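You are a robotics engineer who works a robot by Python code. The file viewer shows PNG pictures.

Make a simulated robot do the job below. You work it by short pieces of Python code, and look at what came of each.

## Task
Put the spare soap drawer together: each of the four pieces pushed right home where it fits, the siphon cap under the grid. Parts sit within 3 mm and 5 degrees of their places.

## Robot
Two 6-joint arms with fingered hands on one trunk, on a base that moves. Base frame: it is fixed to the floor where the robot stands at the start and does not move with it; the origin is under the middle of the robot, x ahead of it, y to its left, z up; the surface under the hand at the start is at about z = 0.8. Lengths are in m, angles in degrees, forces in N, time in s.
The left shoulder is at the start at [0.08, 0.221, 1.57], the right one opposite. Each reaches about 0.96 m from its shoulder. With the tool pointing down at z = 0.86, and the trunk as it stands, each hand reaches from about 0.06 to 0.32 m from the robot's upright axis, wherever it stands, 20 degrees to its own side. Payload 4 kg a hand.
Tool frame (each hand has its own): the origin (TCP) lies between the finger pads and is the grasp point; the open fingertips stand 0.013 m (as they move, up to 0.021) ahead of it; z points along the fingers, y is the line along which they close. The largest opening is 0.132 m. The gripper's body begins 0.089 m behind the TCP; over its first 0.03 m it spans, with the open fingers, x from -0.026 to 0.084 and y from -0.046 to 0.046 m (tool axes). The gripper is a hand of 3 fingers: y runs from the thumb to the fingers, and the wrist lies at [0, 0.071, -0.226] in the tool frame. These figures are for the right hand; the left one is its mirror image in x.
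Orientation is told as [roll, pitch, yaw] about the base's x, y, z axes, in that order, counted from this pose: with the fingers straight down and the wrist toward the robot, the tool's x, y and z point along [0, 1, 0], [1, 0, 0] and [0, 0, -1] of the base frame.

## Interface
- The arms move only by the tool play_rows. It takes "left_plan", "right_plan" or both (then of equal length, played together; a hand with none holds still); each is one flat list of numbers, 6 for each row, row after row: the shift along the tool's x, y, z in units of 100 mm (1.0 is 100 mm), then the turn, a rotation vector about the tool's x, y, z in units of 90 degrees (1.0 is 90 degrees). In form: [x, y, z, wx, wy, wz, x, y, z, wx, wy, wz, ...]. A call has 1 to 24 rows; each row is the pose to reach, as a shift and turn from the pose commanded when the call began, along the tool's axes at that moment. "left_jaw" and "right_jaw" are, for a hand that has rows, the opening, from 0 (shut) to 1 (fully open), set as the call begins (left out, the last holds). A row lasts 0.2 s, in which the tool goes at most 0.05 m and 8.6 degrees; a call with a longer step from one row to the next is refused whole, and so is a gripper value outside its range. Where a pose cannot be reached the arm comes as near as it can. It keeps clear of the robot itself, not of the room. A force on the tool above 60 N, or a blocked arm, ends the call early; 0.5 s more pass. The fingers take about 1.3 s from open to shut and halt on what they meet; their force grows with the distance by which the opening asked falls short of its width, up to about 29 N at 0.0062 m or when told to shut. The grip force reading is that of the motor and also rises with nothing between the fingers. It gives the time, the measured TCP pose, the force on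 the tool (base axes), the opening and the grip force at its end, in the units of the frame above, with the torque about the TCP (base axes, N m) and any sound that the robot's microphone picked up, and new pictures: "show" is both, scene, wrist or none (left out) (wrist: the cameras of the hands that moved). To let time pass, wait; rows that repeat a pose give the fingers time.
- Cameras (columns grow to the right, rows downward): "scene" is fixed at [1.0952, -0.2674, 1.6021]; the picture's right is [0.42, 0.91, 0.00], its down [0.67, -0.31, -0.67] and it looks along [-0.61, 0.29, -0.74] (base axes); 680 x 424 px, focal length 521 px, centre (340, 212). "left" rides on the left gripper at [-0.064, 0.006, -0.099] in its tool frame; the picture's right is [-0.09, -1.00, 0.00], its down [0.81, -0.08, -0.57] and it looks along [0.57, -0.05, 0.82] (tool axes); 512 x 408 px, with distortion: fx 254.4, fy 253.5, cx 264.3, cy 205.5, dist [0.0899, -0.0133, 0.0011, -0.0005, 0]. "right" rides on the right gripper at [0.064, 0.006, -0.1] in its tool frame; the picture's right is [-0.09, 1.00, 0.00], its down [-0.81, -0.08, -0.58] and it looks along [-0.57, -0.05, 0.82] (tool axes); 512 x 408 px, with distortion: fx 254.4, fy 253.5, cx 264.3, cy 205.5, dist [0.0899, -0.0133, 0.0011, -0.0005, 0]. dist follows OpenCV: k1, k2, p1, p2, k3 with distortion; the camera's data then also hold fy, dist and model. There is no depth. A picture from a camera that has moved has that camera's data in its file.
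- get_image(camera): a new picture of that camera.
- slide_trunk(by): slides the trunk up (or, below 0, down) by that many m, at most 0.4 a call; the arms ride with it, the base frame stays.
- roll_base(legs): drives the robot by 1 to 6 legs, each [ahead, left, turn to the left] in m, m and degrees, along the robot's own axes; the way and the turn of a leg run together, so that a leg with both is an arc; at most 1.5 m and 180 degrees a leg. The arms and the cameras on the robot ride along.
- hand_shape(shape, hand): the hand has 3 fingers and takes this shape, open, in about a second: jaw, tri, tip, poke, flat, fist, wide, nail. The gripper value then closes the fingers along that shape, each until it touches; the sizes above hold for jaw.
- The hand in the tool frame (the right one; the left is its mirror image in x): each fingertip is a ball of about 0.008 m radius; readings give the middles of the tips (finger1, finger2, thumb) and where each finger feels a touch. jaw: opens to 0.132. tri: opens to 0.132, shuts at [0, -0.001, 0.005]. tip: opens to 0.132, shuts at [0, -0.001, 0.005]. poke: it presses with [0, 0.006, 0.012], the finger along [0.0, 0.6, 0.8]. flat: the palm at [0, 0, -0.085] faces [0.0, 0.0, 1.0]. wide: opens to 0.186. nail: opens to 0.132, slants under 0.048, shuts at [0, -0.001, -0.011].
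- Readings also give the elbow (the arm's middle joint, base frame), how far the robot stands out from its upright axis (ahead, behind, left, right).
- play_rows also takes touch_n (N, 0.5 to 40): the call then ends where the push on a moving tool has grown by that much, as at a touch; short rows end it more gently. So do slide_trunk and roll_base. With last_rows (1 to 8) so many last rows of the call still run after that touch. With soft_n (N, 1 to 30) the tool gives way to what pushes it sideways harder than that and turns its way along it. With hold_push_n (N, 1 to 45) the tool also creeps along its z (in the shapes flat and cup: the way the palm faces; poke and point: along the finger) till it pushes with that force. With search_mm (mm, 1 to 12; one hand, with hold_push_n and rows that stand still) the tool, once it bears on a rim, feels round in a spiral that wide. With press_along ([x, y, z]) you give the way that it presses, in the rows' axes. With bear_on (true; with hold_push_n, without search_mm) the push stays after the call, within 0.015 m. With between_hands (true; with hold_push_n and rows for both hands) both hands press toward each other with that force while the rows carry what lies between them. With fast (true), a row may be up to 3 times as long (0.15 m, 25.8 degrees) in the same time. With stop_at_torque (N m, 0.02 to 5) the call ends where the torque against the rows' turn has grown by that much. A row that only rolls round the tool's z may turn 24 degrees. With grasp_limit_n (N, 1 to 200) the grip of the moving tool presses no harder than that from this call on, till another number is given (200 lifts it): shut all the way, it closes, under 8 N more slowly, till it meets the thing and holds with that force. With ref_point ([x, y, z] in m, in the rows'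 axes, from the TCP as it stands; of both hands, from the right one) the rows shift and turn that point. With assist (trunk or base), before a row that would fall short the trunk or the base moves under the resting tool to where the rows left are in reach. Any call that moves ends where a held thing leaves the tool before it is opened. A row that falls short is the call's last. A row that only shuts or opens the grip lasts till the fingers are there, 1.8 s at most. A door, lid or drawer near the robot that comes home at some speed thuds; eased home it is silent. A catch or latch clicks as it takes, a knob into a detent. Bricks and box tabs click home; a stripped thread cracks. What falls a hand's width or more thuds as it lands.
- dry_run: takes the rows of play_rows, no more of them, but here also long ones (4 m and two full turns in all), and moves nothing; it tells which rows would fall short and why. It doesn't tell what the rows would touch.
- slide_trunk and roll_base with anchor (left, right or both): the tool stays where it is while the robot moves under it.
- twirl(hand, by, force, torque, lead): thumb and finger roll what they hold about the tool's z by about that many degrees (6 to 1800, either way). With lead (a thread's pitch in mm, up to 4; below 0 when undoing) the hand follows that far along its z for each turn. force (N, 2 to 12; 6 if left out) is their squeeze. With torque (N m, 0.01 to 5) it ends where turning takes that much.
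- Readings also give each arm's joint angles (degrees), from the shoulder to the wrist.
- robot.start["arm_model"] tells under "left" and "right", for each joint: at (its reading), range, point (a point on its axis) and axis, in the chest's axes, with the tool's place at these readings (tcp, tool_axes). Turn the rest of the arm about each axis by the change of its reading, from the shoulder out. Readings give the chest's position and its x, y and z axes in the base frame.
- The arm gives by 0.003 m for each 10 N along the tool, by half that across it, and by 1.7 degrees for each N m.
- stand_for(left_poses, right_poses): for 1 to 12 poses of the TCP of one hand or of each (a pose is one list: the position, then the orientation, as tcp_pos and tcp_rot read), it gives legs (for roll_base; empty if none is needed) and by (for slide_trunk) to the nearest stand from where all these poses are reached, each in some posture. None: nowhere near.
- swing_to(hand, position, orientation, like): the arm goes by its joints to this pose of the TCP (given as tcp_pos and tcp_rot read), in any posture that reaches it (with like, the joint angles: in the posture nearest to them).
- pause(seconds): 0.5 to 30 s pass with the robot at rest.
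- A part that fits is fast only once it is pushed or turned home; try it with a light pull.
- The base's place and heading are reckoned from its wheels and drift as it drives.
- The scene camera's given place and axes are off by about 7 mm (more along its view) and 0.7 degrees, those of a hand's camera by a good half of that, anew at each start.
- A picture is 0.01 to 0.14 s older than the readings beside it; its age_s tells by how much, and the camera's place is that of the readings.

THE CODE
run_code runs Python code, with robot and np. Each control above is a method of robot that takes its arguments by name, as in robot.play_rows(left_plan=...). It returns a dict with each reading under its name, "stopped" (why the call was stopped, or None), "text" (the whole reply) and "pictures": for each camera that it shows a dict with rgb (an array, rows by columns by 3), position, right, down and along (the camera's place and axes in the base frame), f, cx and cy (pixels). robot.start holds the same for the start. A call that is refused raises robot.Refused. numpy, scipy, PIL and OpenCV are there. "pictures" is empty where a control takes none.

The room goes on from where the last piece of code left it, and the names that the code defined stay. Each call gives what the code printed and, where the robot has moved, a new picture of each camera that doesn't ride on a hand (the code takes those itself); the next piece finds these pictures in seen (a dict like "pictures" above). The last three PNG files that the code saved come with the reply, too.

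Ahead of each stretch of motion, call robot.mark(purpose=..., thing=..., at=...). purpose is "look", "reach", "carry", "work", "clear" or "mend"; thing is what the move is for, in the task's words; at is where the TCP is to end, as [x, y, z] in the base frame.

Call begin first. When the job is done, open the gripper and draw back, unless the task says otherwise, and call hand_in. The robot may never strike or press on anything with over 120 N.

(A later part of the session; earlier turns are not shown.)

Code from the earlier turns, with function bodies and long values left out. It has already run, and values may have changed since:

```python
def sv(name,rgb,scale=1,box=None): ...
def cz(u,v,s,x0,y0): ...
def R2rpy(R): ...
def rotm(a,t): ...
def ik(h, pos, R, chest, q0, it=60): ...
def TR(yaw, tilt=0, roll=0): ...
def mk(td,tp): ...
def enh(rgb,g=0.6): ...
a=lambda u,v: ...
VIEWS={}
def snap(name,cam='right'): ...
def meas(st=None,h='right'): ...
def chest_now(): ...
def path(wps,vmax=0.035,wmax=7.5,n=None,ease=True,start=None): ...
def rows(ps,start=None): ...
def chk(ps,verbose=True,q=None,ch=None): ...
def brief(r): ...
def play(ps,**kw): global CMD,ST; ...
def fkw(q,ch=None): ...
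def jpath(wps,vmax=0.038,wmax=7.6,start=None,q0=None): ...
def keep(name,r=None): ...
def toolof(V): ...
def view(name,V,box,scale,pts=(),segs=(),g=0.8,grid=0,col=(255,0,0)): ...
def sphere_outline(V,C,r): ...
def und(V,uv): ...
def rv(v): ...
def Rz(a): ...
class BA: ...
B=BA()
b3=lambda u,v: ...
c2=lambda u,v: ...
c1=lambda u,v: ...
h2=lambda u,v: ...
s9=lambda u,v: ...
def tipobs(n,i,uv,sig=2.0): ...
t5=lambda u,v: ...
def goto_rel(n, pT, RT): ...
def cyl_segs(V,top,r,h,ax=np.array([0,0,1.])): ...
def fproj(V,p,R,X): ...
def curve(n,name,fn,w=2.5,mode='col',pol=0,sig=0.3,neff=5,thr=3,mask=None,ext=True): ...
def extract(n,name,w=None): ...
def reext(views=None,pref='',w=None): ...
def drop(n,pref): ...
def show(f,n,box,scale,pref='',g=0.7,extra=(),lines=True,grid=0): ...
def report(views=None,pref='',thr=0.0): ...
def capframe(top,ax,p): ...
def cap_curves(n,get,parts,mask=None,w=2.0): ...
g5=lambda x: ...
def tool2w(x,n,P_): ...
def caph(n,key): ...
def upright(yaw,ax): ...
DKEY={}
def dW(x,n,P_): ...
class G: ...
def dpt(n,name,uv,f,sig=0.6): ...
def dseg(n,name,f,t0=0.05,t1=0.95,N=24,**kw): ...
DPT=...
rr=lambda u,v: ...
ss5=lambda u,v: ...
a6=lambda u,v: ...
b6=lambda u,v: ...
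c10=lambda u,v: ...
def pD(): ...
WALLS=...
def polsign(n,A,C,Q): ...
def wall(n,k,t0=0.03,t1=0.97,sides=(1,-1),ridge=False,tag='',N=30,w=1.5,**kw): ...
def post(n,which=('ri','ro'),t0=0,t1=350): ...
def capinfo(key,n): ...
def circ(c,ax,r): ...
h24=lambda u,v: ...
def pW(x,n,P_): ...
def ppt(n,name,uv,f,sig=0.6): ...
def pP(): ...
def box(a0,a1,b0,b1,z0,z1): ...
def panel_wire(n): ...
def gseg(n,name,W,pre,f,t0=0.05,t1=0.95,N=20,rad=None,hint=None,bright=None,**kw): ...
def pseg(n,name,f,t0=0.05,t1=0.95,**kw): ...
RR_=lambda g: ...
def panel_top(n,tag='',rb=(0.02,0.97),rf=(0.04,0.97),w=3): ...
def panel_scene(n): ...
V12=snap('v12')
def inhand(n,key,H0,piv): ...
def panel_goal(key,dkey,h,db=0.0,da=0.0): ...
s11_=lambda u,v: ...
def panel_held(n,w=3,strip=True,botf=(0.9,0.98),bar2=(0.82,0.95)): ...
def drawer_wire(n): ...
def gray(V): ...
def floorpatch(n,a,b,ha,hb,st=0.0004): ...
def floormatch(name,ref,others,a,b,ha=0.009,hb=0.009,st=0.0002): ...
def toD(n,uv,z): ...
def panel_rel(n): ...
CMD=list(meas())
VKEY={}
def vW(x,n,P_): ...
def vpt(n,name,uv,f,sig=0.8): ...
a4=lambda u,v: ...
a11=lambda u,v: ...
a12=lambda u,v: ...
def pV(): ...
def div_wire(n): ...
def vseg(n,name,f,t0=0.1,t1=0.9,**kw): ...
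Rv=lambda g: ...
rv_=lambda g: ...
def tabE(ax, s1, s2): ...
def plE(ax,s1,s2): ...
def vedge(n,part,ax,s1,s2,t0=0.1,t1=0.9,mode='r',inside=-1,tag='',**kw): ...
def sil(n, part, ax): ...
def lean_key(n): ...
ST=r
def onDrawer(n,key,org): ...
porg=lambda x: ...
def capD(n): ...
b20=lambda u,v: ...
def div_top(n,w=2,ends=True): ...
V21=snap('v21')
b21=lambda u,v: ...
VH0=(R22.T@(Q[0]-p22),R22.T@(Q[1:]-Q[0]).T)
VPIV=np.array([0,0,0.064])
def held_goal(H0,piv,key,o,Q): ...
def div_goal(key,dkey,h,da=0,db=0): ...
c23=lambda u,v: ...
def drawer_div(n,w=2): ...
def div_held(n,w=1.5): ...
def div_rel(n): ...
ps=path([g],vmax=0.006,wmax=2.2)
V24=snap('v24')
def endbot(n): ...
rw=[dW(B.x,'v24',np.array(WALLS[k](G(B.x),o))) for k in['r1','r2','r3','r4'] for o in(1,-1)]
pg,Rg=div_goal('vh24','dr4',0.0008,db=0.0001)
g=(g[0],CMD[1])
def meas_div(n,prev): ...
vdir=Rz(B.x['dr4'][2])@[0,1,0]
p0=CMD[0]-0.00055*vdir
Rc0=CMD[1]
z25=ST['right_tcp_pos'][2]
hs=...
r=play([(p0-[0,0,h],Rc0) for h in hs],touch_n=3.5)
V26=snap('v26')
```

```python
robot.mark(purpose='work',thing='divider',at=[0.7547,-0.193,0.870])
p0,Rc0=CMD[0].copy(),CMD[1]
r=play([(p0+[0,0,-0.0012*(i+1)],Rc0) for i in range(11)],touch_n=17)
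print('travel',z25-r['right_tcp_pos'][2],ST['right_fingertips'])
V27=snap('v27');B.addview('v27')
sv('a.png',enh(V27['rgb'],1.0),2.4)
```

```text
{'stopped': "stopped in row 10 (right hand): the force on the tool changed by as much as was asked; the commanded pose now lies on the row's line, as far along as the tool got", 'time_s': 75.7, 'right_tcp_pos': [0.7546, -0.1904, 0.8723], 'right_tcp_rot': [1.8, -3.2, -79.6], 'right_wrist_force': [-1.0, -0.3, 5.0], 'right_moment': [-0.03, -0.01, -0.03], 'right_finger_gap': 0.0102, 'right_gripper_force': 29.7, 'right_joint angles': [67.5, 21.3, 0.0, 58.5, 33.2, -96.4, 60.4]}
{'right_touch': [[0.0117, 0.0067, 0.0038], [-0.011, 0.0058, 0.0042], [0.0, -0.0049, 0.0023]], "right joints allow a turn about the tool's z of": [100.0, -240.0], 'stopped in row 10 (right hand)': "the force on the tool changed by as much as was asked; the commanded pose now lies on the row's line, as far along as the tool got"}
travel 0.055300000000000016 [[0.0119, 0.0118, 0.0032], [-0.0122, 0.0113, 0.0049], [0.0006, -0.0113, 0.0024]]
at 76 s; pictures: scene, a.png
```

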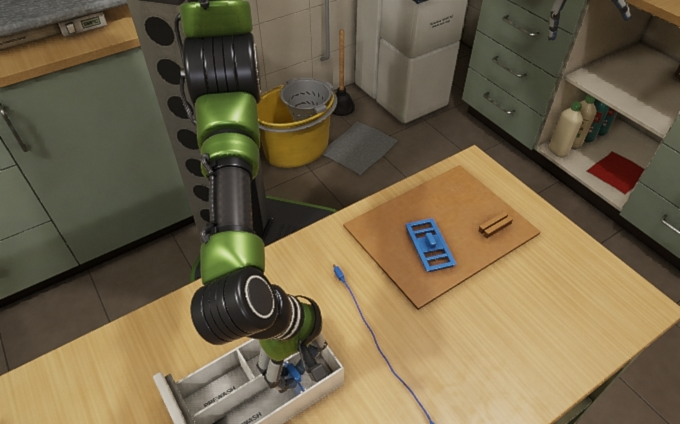

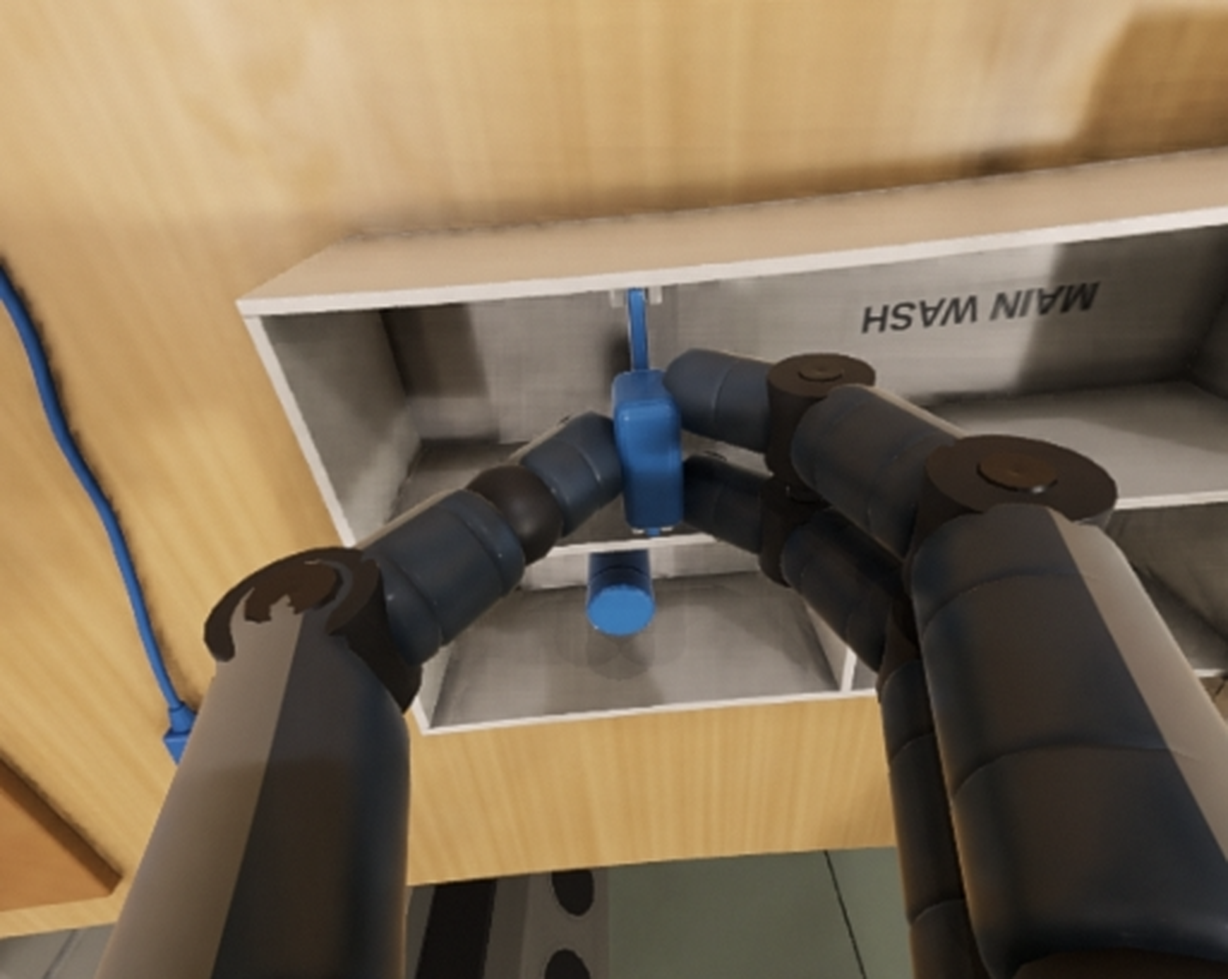

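```python
B.add('dr5',B.x['dr4'],[0.003,0.003,0.02]);n='v27';DKEY[n]=DKEY['s27']='dr5';VIEWS['s27']=seen['scene']
for k in['N','F','B','C']: wall('s27',k,*{'N':(0.45,0.9),'F':(0.03,0.9),'B':(0.6,0.97),'C':(0.05,0.9)}[k],ridge=True,w=2)
for _ in range(2): B.solve(['dr5'],verbose=False);reext(['s27'],w=1.3)
for k,uv in dict(backR=(243,309),backL=(426,731),crossL=(845,693)).items(): dpt(n,k,h24(*uv),DPT[k],1.0)
B.solve(['d_v27','dr5'],verbose=False)
wall(n,'F',0.02,0.8,N=44,w=2);wall(n,'B',0.55,0.97,w=2);wall(n,'M',0.16,0.36,N=16,w=2,neff=3);wall(n,'M',0.82,0.92,N=8,w=2,neff=2,tag='b');wall(n,'N',0.03,0.5,w=2);wall(n,'C',0.05,0.22,N=6,neff=2,w=2)
for _ in range(2): B.solve(['d_v27','dr5'],verbose=False);reext([n],w=1.3)
B.add('vh27',B.x['vh25'],[0.001,0.001,0.002,0.03,0.02,0.02]);VKEY[n]=inhand(n,'vh27',VH0,VPIV)
div_top(n,w=2);drop(n,'v_T0')
for _ in range(2): B.solve(['vh27'],verbose=False);reext([n],'v_',w=1.3)
report([n],thr=0.2);print(B.x['vh25'],B.x['vh27'],B.sd['vh27'],B.x['dr5']);X=div_rel(n);g_=G(B.x);print('floor',(g_.zf-g_.zt)*1000,B.sd.get('Dzf'))
view('a.png',V27,(240,105,300,235),9,g=1.0)
show('b.png',n,(240,105,300,235),9,g=1.0,extra=div_wire(n))
view('c.png',VIEWS['s27'],(265,345,335,410),14)
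```

```text
v27/d_Mb+ n2 0.22±0.03 | v27/v_T1-1+1 n3 -0.22±0.46 | v27/v_T1+1-1 n4 -0.46±0.52
[-0.0001 -0.0002  0.0016  0.066  -0.0052 -0.0078] [-0.0005 -0.0008  0.0017  0.0798 -0.0049  0.0006] [0.0003 0.0003 0.0005 0.0258 0.0199 0.0131] [ 0.7147 -0.1296  0.1621]
near,far,mid,top (mm) [[-27.83, -0.46, -54.44], [28.22, 0.63, -54.35], [0.2, 0.08, -54.4], [0.12, -0.47, 0.29]]
floor -54.347255152192965 None
at 76 s; pictures: a.png, b.png, c.png
```

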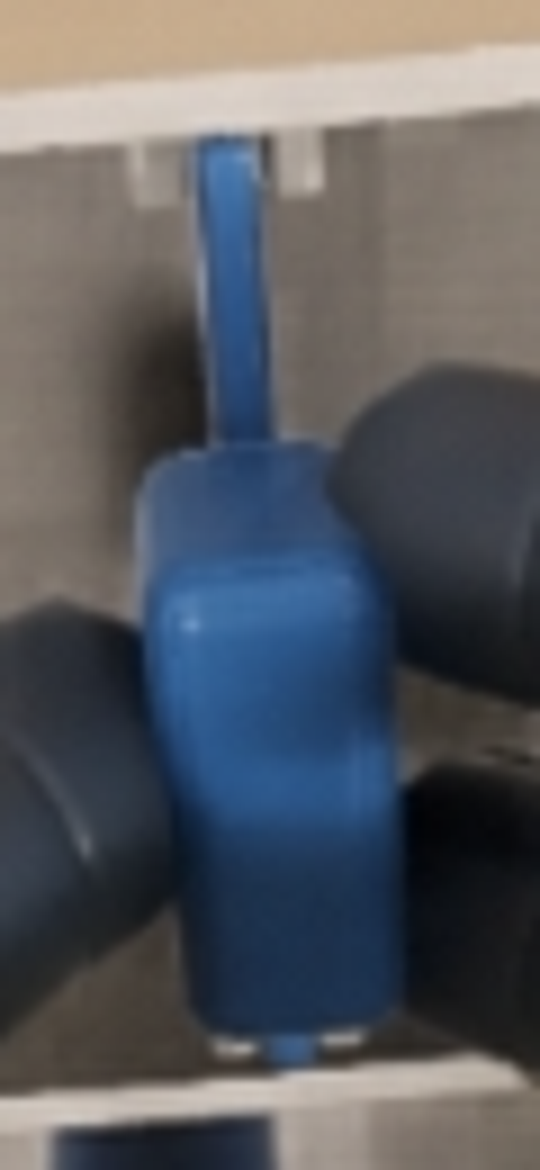

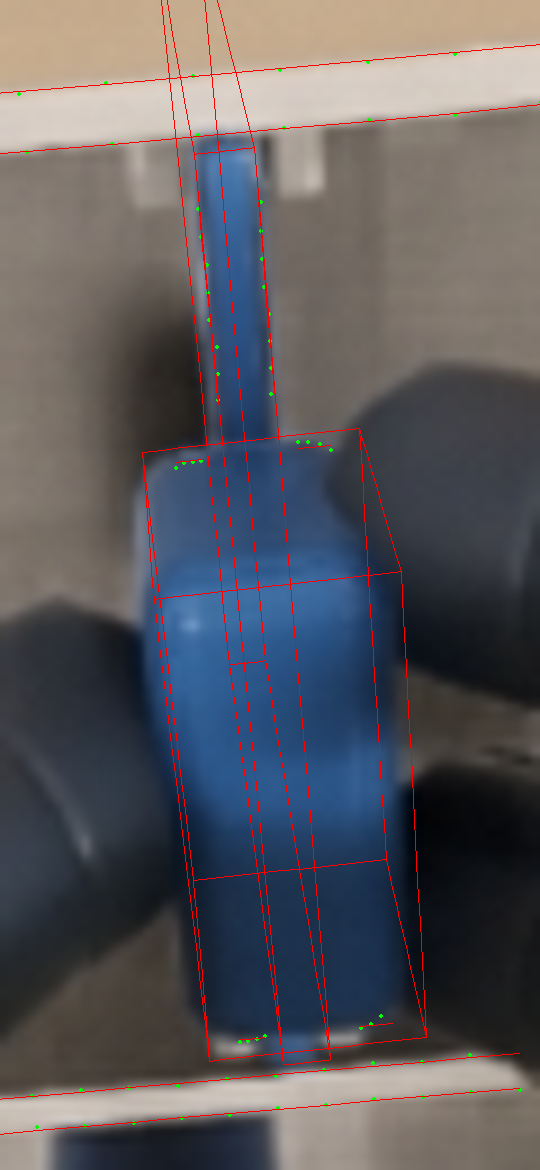

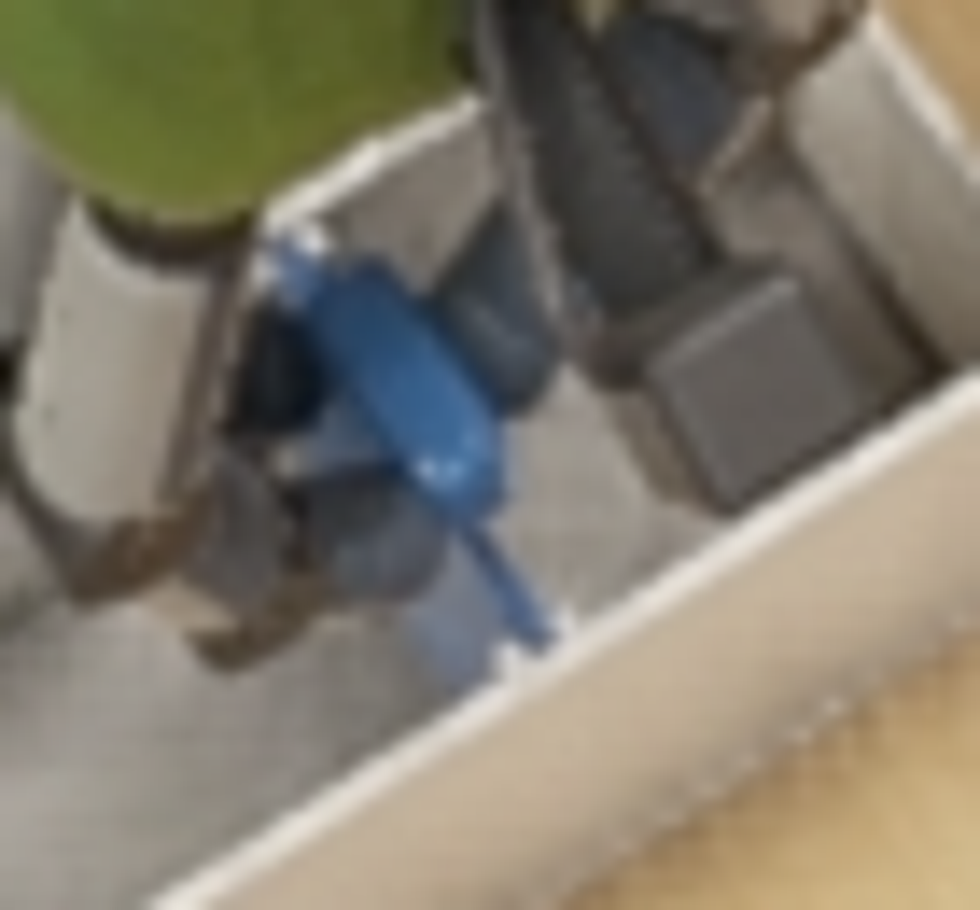

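```python
p0,Rc0=CMD[0].copy(),CMD[1]
r=play([(p0+[0,0,h],Rc0) for h in [0.0015,0.003,0.004,0.004,0.004]],touch_n=9)
V28=snap('v28');B.addview('v28');n='v28';DKEY[n]='dr5'
wall(n,'F',0.02,0.8,N=44,w=3);wall(n,'B',0.55,0.97,w=3);wall(n,'M',0.16,0.36,N=16,w=3,neff=3);wall(n,'N',0.03,0.5,w=4);wall(n,'C',0.05,0.22,N=6,neff=2,w=3)
for _ in range(3): B.solve(['d_v28'],verbose=False);reext([n],w=1.5)
B.add('vh28',B.x['vh27'],[0.001,0.001,0.002,0.03,0.02,0.02]);VKEY[n]=inhand(n,'vh28',VH0,VPIV)
div_top(n,w=2);drop(n,'v_T0')
for _ in range(2): B.solve(['vh28'],verbose=False);reext([n],'v_',w=1.3)
X=div_rel(n);print(B.toolpose('v28')[0]-B.toolpose('v27')[0])
view('a.png',V28,(240,105,300,235),9,g=1.0)
```

```text
{'stopped': None, 'time_s': 76.8, 'right_tcp_pos': [0.7544, -0.1917, 0.8742], 'right_tcp_rot': [1.7, -3.1, -79.5], 'right_wrist_force': [0.0, 0.1, -0.8], 'right_moment': [-0.01, -0.04, -0.01], 'right_finger_gap': 0.0098, 'right_gripper_force': 28.9, 'right_joint angles': [67.6, 21.0, 0.0, 59.4, 33.2, -97.0, 60.6]}
{'left_mean force': [0.21, -0.16, -0.19], 'right_mean force': [0.33, -0.13, -0.17], 'right_touch': [[0.0126, 0.007, 0.004], [-0.0108, 0.0056, 0.0042], [-0.0002, -0.0053, 0.0033]], "right joints allow a turn about the tool's z of": [100.0, -240.0]}
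near,far,mid,top (mm) [[-28.09, -0.43, -50.85], [27.95, 0.87, -50.78], [-0.07, 0.22, -50.82], [-0.12, -0.45, 3.87]]
[-0.0009 -0.0004  0.0023]
at 77 s; pictures: scene, a.png
```

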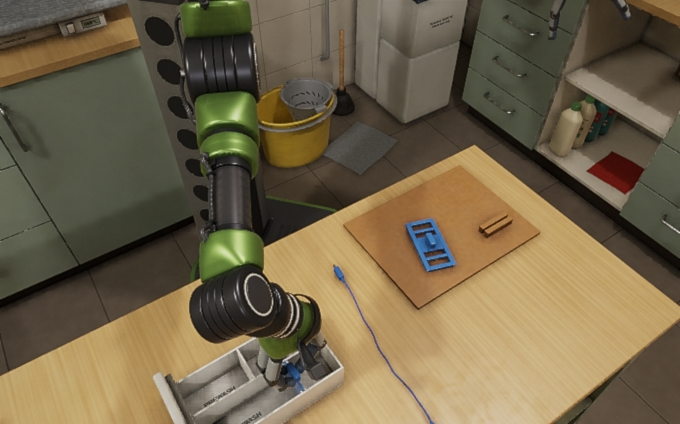

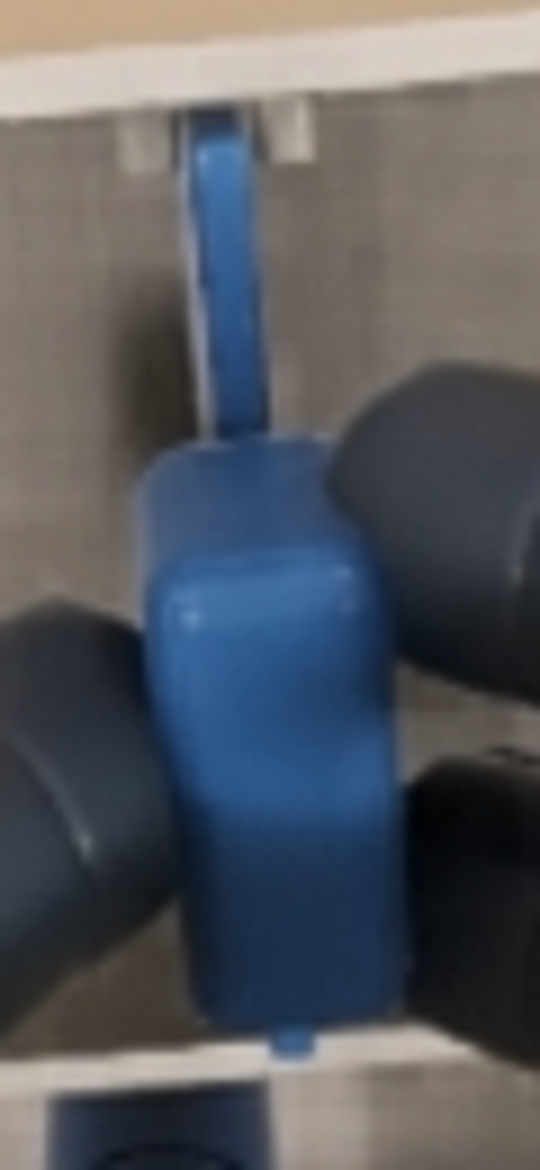

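```python
p0,Rc0=CMD[0].copy(),CMD[1]
r=play([(p0+[0,0,-0.0014*(i+1)],Rc0) for i in range(16)],touch_n=30)
print('travel',z25-r['right_tcp_pos'][2],ST['right_fingertips'])
def meas_div2(n,prev,dk='dr5'):
    V=snap(n);B.addview(n);DKEY[n]=dk;k='vh'+n[1:]
    wall(n,'F',0.02,0.8,N=44,w=4);wall(n,'B',0.55,0.97,w=4);wall(n,'M',0.16,0.36,N=16,w=4,neff=3);wall(n,'N',0.03,0.5,w=4);wall(n,'C',0.05,0.22,N=6,neff=2,w=4)
    for _ in range(3): B.solve(['d_'+n,dk],verbose=False);reext([n],w=1.5)
    B.add(k,B.x['vh'+prev[1:]],[0.001,0.001,0.003,0.03,0.02,0.02]);VKEY[n]=inhand(n,k,VH0,VPIV)
    div_top(n,w=3);drop(n,'v_T0')
    for _ in range(3): B.solve([k],verbose=False);reext([n],'v_',w=1.5)
    print(B.x[k],B.x[dk]);div_rel(n);report([n],thr=0.3)
    view('a.png',V,(240,105,300,235),9,g=1.0)
B.add('dr6',B.x['dr5'],[0.003,0.003,0.02]);meas_div2('v29','v27','dr6')
```

```text
{'stopped': "stopped in row 15 (right hand): the force on the tool changed by as much as was asked; the commanded pose now lies on the row's line, as far along as the tool got", 'time_s': 80.4, 'right_tcp_pos': [0.7565, -0.1914, 0.8726], 'right_tcp_rot': [1.9, -3.3, -79.5], 'right_wrist_force': [-1.7, 0.6, 7.1], 'right_moment': [-0.01, 0.01, -0.02], 'right_finger_gap': 0.0108, 'right_gripper_force': 28.9, 'right_joint angles': [67.4, 21.5, 0.0, 58.2, 33.1, -96.0, 60.3]}
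{'right_touch': [[0.0122, 0.0066, 0.0041], [-0.011, 0.0073, 0.005], [-0.0001, -0.0051, 0.0026]], "right joints allow a turn about the tool's z of": [100.0, -240.0], 'stopped in row 15 (right hand)': "the force on the tool changed by as much as was asked; the commanded pose now lies on the row's line, as far along as the tool got"}
travel 0.05499999999999994 [[0.0122, 0.0123, 0.0047], [-0.0113, 0.0119, 0.0047], [-0.0001, -0.01, 0.0025]]
[-0.0006 -0.0011  0.0018  0.0927 -0.0067 -0.0063] [ 0.7152 -0.1287  0.1613]
near,far,mid,top (mm) [[-27.67, -0.07, -54.84], [28.39, 0.59, -54.53], [0.36, 0.26, -54.68], [0.07, -0.87, -0.0]]
at 80 s; pictures: scene, a.png
```

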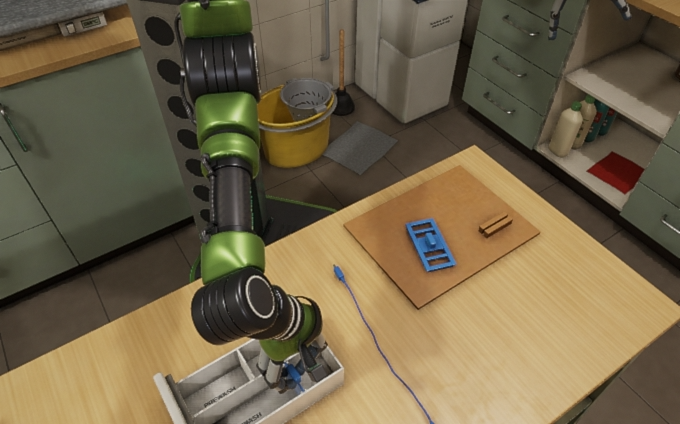

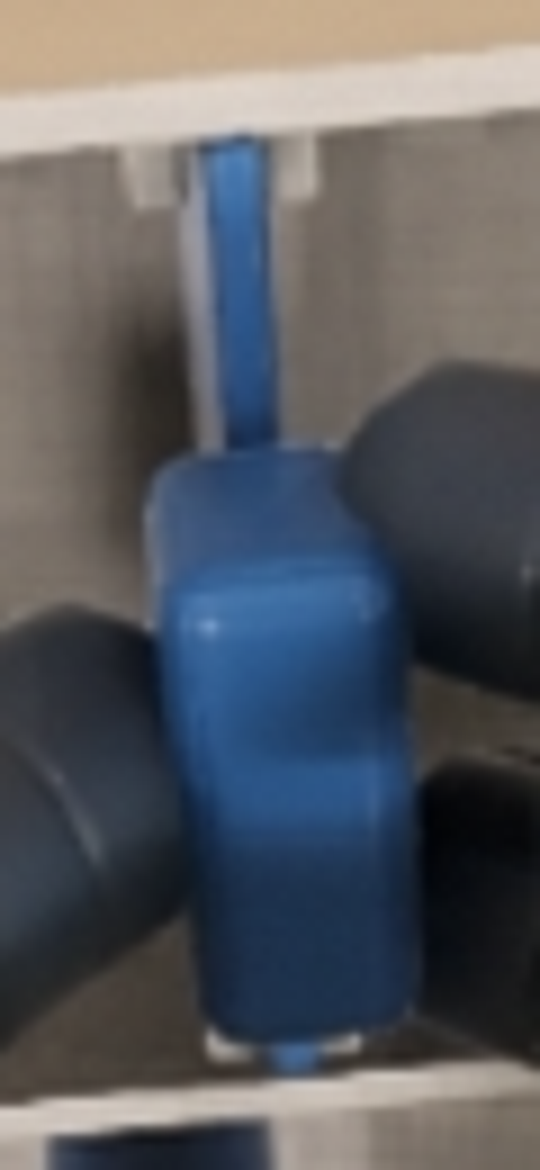

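```python
view('a.png',V21,(170,240,325,325),8,g=0.55,grid=20)
view('b.png',V12,(300,0,500,200),6,g=0.6,grid=20)
view('c.png',VIEWS['s14'],(398,208,465,280),15,g=0.6,grid=10)
```

```text
at 80 s; pictures: a.png, b.png, c.png
```

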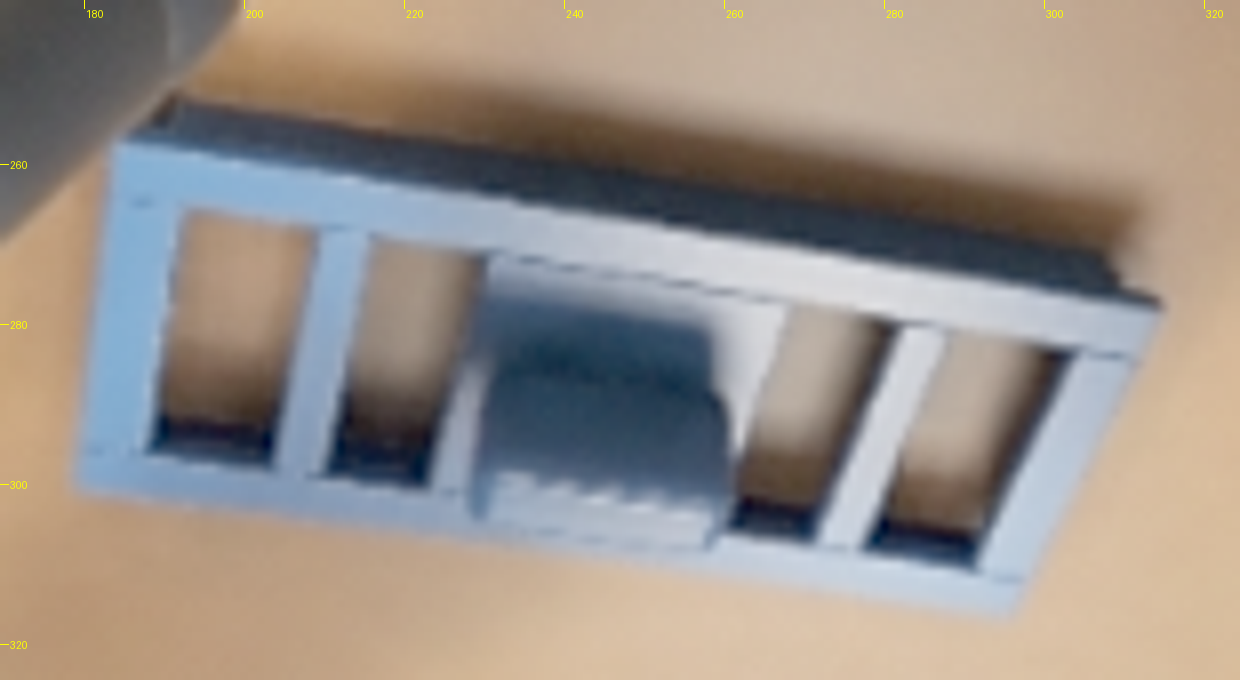

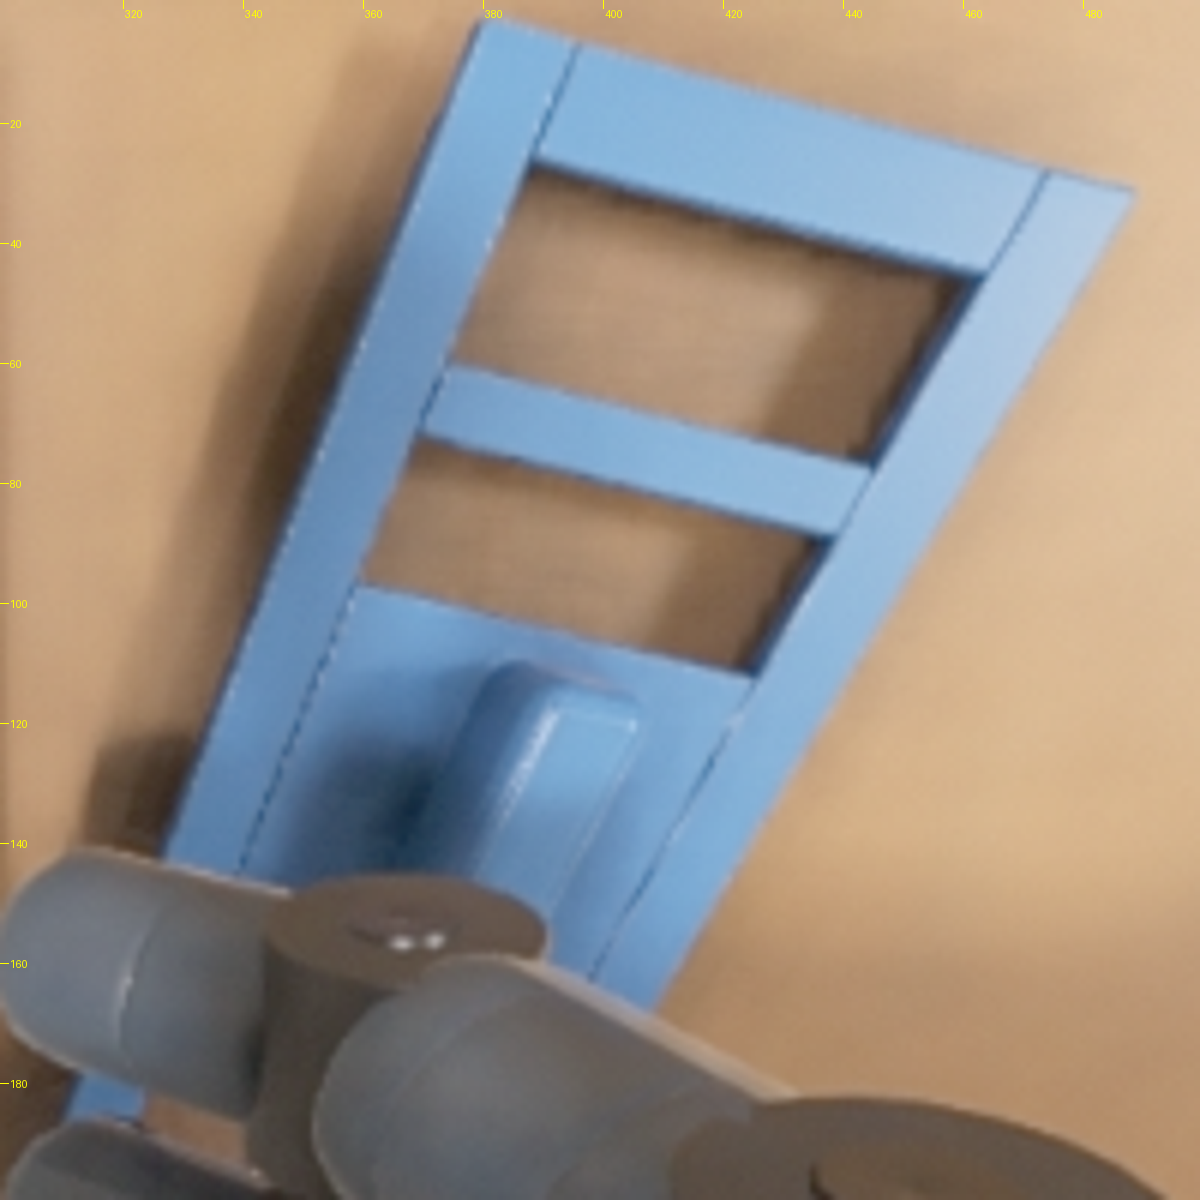

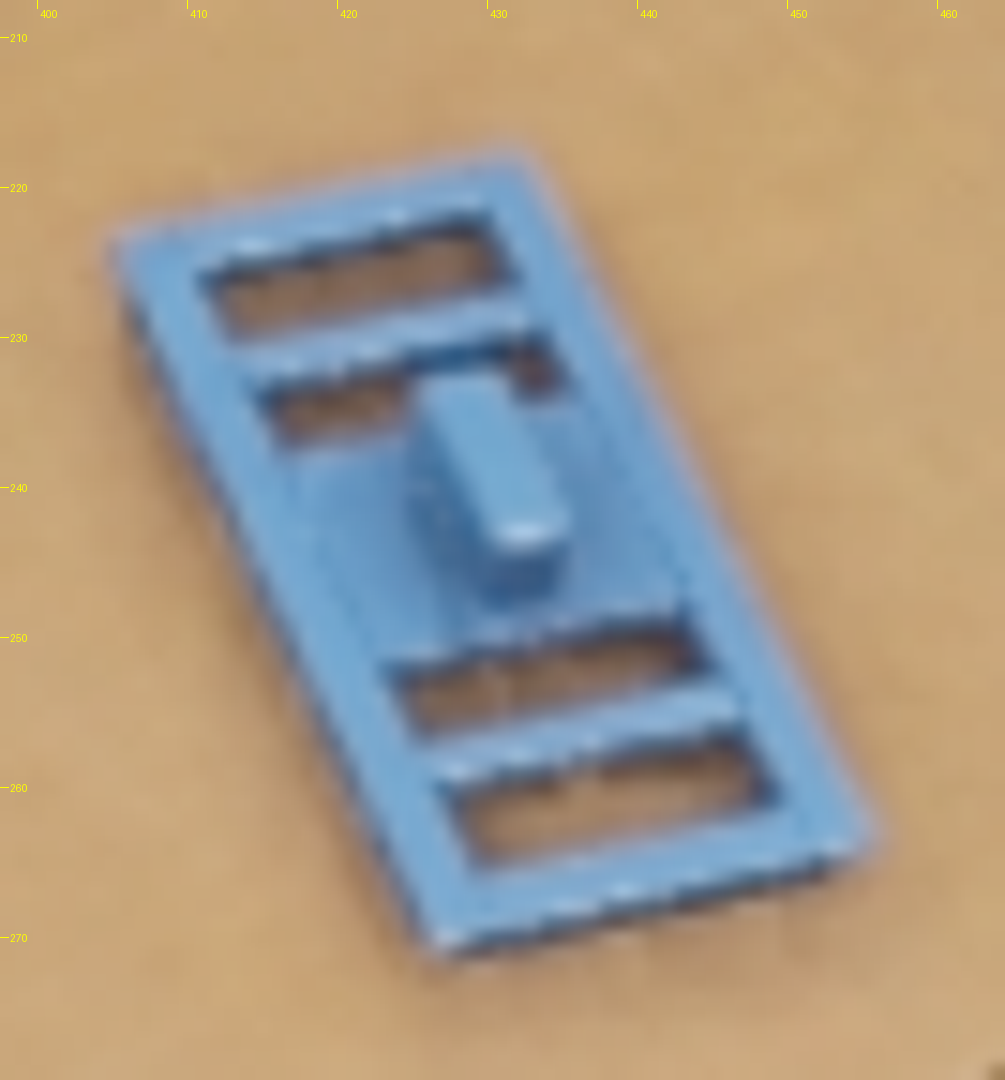

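```python
GP=dict(La=0.06,Wb=0.03,H=0.011,tp=0.0025,Sa=0.057,Sb=0.0275,Wi=0.021,e1=0.051,e2=0.037,e3=0.031,e4=0.018,f1=0.051,f2=0.037,f3=0.031,f4=0.018,Lt=0.0135,Tt=0.0057,Z1=0.029,R=0.0023,ha=0.0,hb=0.0)
for k,v in GP.items(): B.add('G'+k,v,{'R':0.0003,'tp':0.001}.get(k,0.004))
B.add('grid0',[0.6,0.153,np.radians(-11)])
GKEY={}
def gW(x,n,P_):
    k=GKEY.get(n)
    if k is None:
        d=x['grid0'];return np.asarray(P_,float)@Rz(d[2]).T+[d[0],d[1],x['m2'][2]]
    return k(x,np.asarray(P_,float))
def gpt(n,name,uv,f,sig=0.6): B.point(n,'gp_'+name,uv,sig,fn=lambda x:gW(x,n,f(G(x,'G'))))
GPT={}
for sa,ca in[(1,'P'),(-1,'M')]:
    for sb,cb in[(1,'p'),(-1,'m')]:
        GPT['c'+ca+cb]=lambda g,sa=sa,sb=sb:(sa*g.La,sb*g.Wb,g.H)
        GPT['s'+ca+cb]=lambda g,sa=sa,sb=sb:(sa*g.Sa,sb*g.Sb,0)
        for i in '1234': GPT['w'+i+ca+cb]=lambda g,sa=sa,sb=sb,i=i:(sa*getattr(g,('e' if sa>0 else 'f')+i),sb*g.Wi,g.H)
GPT['ht']=lambda g:(g.ha,g.hb,g.Z1)
a21=lambda u,v:cz(u,v,8,170,240);b12=lambda u,v:cz(u,v,6,300,0);c14=lambda u,v:cz(u,v,15,398,208)
for k,uv in dict(cMp=(112,143),cPp=(1162,307),cPm=(1014,619),cMm=(72,488),sMp=(178,94),sPp=(1106,254),w1Mp=(184,209),w2Mp=(318,227),w3Mp=(370,234),w4Mp=(488,251),w4Pp=(787,303),w3Pp=(896,322),w2Pp=(950,330),w1Pp=(1076,350),w1Mm=(147,453),w2Mm=(274,468),w3Mm=(326,475),w1Pm=(975,570),w2Pm=(862,551),w3Pm=(815,545),ht=(598,522)).items(): gpt('v21',k,a21(*uv),GPT[k],0.6 if k!='ht' else 2)
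for k,uv in dict(cPp=(482,17),cPm=(1137,187),w1Pp=(532,157),w1Pm=(987,274),w2Pp=(450,363),w2Pm=(876,467),w3Pp=(420,432),w3Pm=(836,538),w4Pp=(358,582),w4Pm=(757,679)).items(): gpt('v12',k,b12(*uv),GPT[k])
for k,uv in dict(cPp=(860,21),cPm=(1065,76),cMp=(721,428),ht=(882,285)).items(): gpt('v11',k,h24(*uv),GPT[k],0.8 if k!='ht' else 2)
for k,uv in dict(cPp=(739,601),cPm=(701,688),cMm=(458,653)).items(): gpt('v20',k,h24(*uv),GPT[k],0.8)
for k,uv in dict(cMm=(105,240),cMp=(525,148),cPp=(885,835),cPm=(432,945),ht=(492,455)).items(): gpt('s14',k,c14(*uv),GPT[k],0.7)
FG=['G'+k for k in GP]+['grid0']
B.solve(FG)
def pG(): print({k:round(float(B.x['G'+k][0])*1000,1) for k in GP},B.x['grid0'],np.degrees(B.x['grid0'][2]))
pG()
def grid_wire(n):
    g=G(B.x,'G');E=box(-g.La,g.La,-g.Wb,g.Wb,g.H-g.tp,g.H)+box(-g.Sa,g.Sa,-g.Sb,g.Sb,0,g.H-g.tp)+box(g.ha-g.Lt,g.ha+g.Lt,g.hb-g.Tt,g.hb+g.Tt,g.H,g.Z1)
    for a0,a1 in[(g.e1,g.e2),(g.e3,g.e4),(-g.f1,-g.f2),(-g.f3,-g.f4)]: E.append(np.array([(a0,-g.Wi,g.H),(a0,g.Wi,g.H),(a1,g.Wi,g.H),(a1,-g.Wi,g.H),(a0,-g.Wi,g.H)]))
    return [gW(B.x,n,e) for e in E]
show('a.png','v21',(170,240,325,325),8,pref='g_',g=0.55,extra=grid_wire('v21'))
show('b.png','v12',(300,0,500,200),6,pref='g_',g=0.6,extra=grid_wire('v12'))
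```

```text
rms 0.5319566011644893 it 7
{'La': 59.9, 'Wb': 29.7, 'H': 8.4, 'tp': 2.5, 'Sa': 54.8, 'Sb': 29.0, 'Wi': 21.2, 'e1': 52.3, 'e2': 37.0, 'e3': 31.1, 'e4': 17.9, 'f1': 51.7, 'f2': 36.9, 'f3': 30.9, 'f4': 17.9, 'Lt': 13.5, 'Tt': 5.7, 'Z1': 25.0, 'R': 2.3, 'ha': 0.8, 'hb': 0.1} [ 0.5975  0.1527 -0.1764] -10.106919203511875
at 80 s; pictures: a.png, b.png
```

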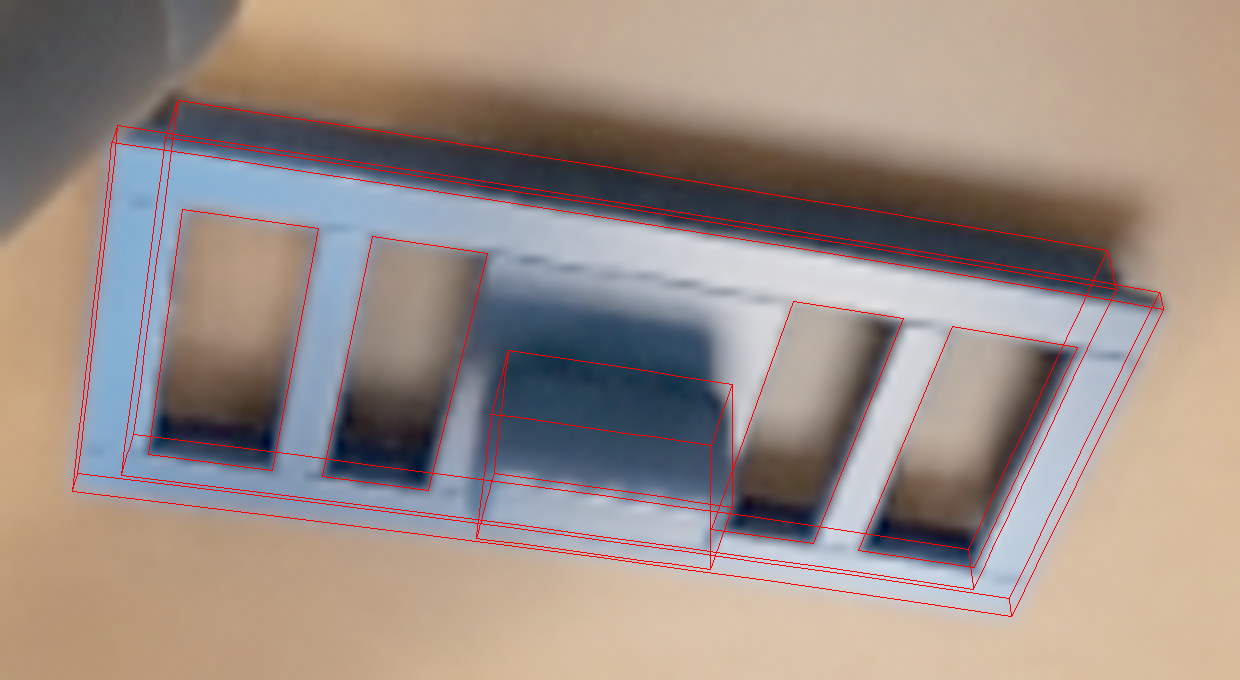

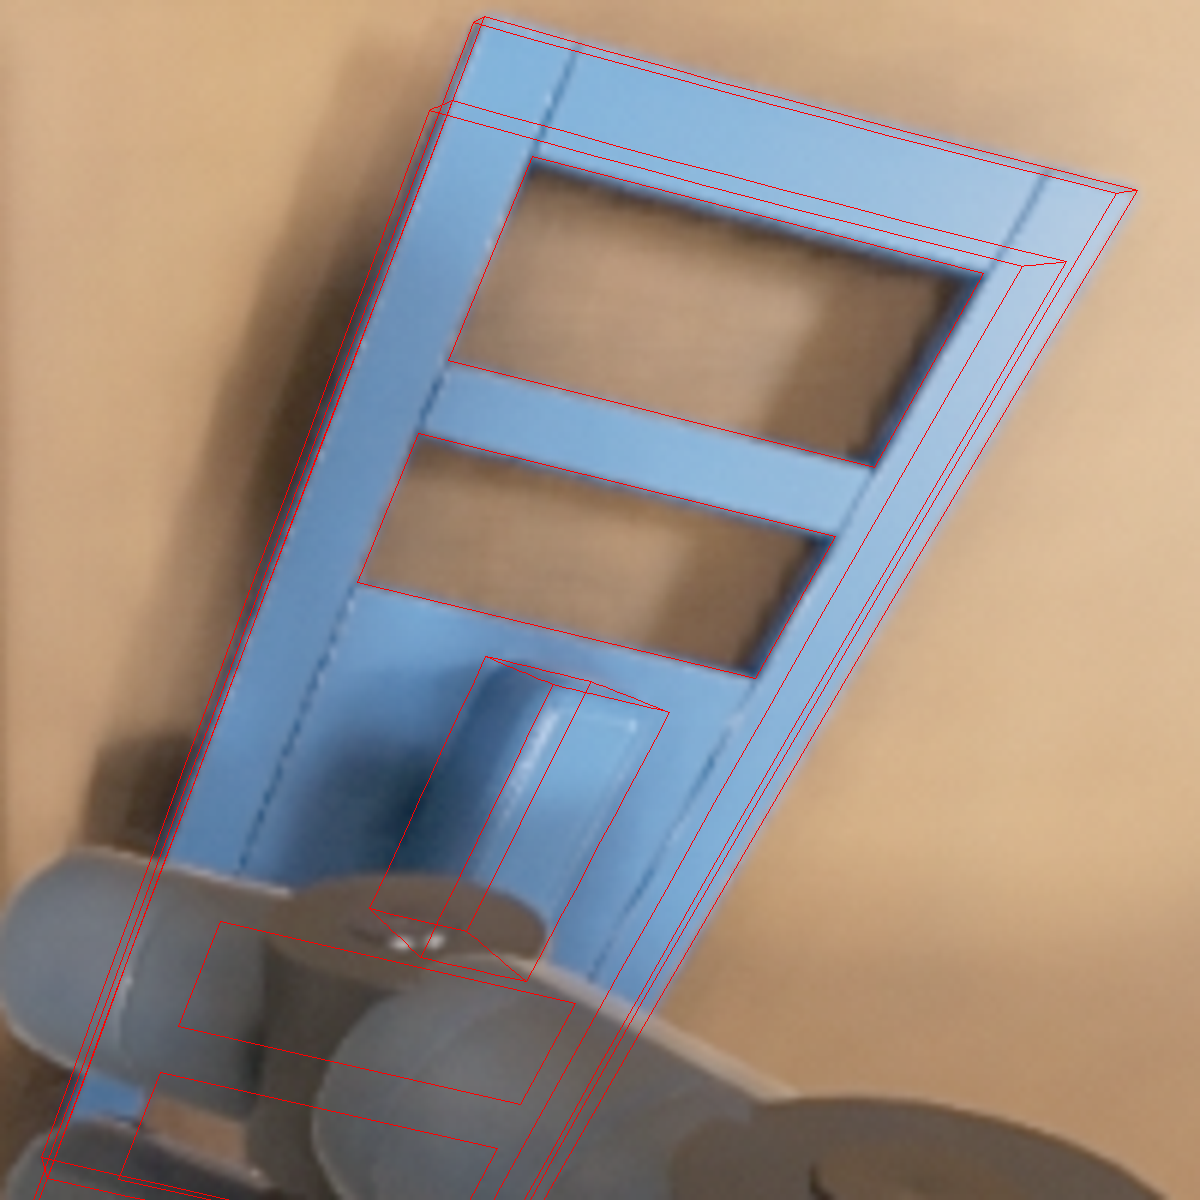

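```python
gg=G(B.x,'G');hc=gW(B.x,'v12',(0,0,0.019));yg=np.degrees(B.x['grid0'][2])-90;Rg0=TR(yg,0,-1.5)
p0,Rc0=CMD[0].copy(),CMD[1]
go=[(p0+[0,0,0.012],Rc0),(p0+[0,0,0.032],Rc0)]
ps=path([(p0+[0,0,0.02],Rc0),(p0+[-0.002,0.006,0.04],Rc0),((0.70,-0.05,0.915),TR(-88,1,-2)),((0.615,0.13,0.893),Rg0),((hc[0],hc[1],0.872),Rg0)],vmax=0.038)
o=chk(ps);t=robot.dry_run(right_plan=rows(ps))['text'];print(t)
for z in [0.87,0.90]:
    print(ik('right',(0.695,-0.193,z),TR(-170.7,0,-1.5),chest_now(),[60,10,0,80,10,-70,150]))
if t.startswith('every'):
    robot.mark(purpose='clear',thing='divider',at=[0.755,-0.19,0.91])
    r=play([(p0+[0,0,0.001],Rc0)]*2,right_jaw=0.2)
    robot.mark(purpose='reach',thing='grid',at=[float(hc[0]),float(hc[1]),0.8345])
    r=play(ps)
    V30=snap('v30');B.addview('v30');VIEWS['s30']=robot.get_image(camera='scene')['pictures']['scene'];print(ST['right_fingertips'],CMD[0])
    sv('a.png',enh(V30['rgb'],0.8),2.4)
    show('b.png','v30',(180,0,370,270),4.4,extra=grid_wire('v30'))
    view('c.png',VIEWS['s30'],(140,300,360,424),5.5)
```

```text
[ 0.7565 -0.1914  0.888 ] [  2.  -3. -80.] [ 67.  21.  62.  33. -98.  62.] 
[ 0.754  -0.184   0.9127] [  2.  -3. -80.] [  66.   19.   69.   34. -102.   66.] 
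[ 0.7457 -0.1618  0.9139] [  2.  -3. -82.] [  64.   16.   73.   35. -101.   70.] 
[ 0.7327 -0.1289  0.9146] [  1.  -3. -84.] [ 61.  13.  78.  36. -99.  76.] 
[ 0.7175 -0.0915  0.9149] [  1.  -2. -86.] [ 57.   9.  82.  37. -97.  82.] 
[ 0.7025 -0.0559  0.915 ] [  1.  -2. -88.] [ 52.   6.  86.  38. -94.  87.] 
[ 0.6889 -0.0241  0.9146] [  1.  -2. -90.] [ 48.   4.  89.  38. -90.  93.] 
[0.6751 0.0085 0.9129] [  1.  -2. -92.] [ 43.   2.  91.  37. -86.  98.] 
[0.6609 0.041  0.91  ] [  1.  -2. -94.] [ 38.   0.  92.  37. -82. 104.] 
[0.6464 0.0725 0.9057] [  0.  -2. -96.] [ 33.  -1.  92.  35. -77. 110.] 
[0.6314 0.102  0.9002] [  0.  -2. -98.] [ 28.  -1.  92.  34. -72. 115.] 
[0.6159 0.1286 0.8934] [   0.   -2. -100.] [ 23.  -2.  92.  32. -68. 121.] 
[0.6035 0.1455 0.8804] [   0.   -1. -100.] [ 19.  -2.  90.  31. -64. 123.] 
[0.5975 0.1527 0.872 ] [   0.   -1. -100.] [ 18.  -2.  88.  31. -62. 123.] 
every row is in reach
right fingertips at the last pose, as now bent (base frame): [[0.606, 0.138, 0.865], [0.583, 0.143, 0.865], [0.598, 0.162, 0.867]]
(array([ 65.8936,  -1.6606,   0.    ,  87.4688,  19.3309, -51.7578, 147.5791]), np.float64(3.430430498117078e-06))
(array([ 65.8763,  -2.3004,   0.    ,  93.2001,  18.1385, -56.5746, 149.6152]), np.float64(2.3627687940776015e-06))
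{'stopped': None, 'time_s': 81.3, 'right_tcp_pos': [0.7549, -0.1925, 0.8697], 'right_tcp_rot': [1.8, -3.2, -79.5], 'right_wrist_force': [-0.6, -0.1, -0.2], 'right_moment': [0.0, -0.02, 0.02], 'right_finger_gap': 0.024, 'right_gripper_force': 0.1, 'right_joint angles': [67.6, 21.3, 0.0, 58.1, 33.1, -96.1, 60.0]}
{"right joints allow a turn about the tool's z of": [100.0, -240.0]}
{'stopped': None, 'time_s': 85.5, 'right_tcp_pos': [0.5969, 0.1541, 0.8696], 'right_tcp_rot': [-0.3, -1.2, -100.2], 'right_wrist_force': [0.3, -0.1, 0.5], 'right_moment': [-0.01, 0.0, 0.0], 'right_finger_gap': 0.0265, 'right_gripper_force': 0.1, 'right_joint angles': [18.3, -2.5, 0.0, 88.6, 31.9, -61.9, 122.9]}
{"right joints allow a turn about the tool's z of": [30.0, -100.0]}
[[0.0119, 0.0213, 0.0048], [-0.0121, 0.0209, 0.0053], [0.0002, -0.0215, 0.0036]] [0.5975 0.1527 0.872 ]
at 86 s; pictures: scene, a.png, b.png, c.png
```

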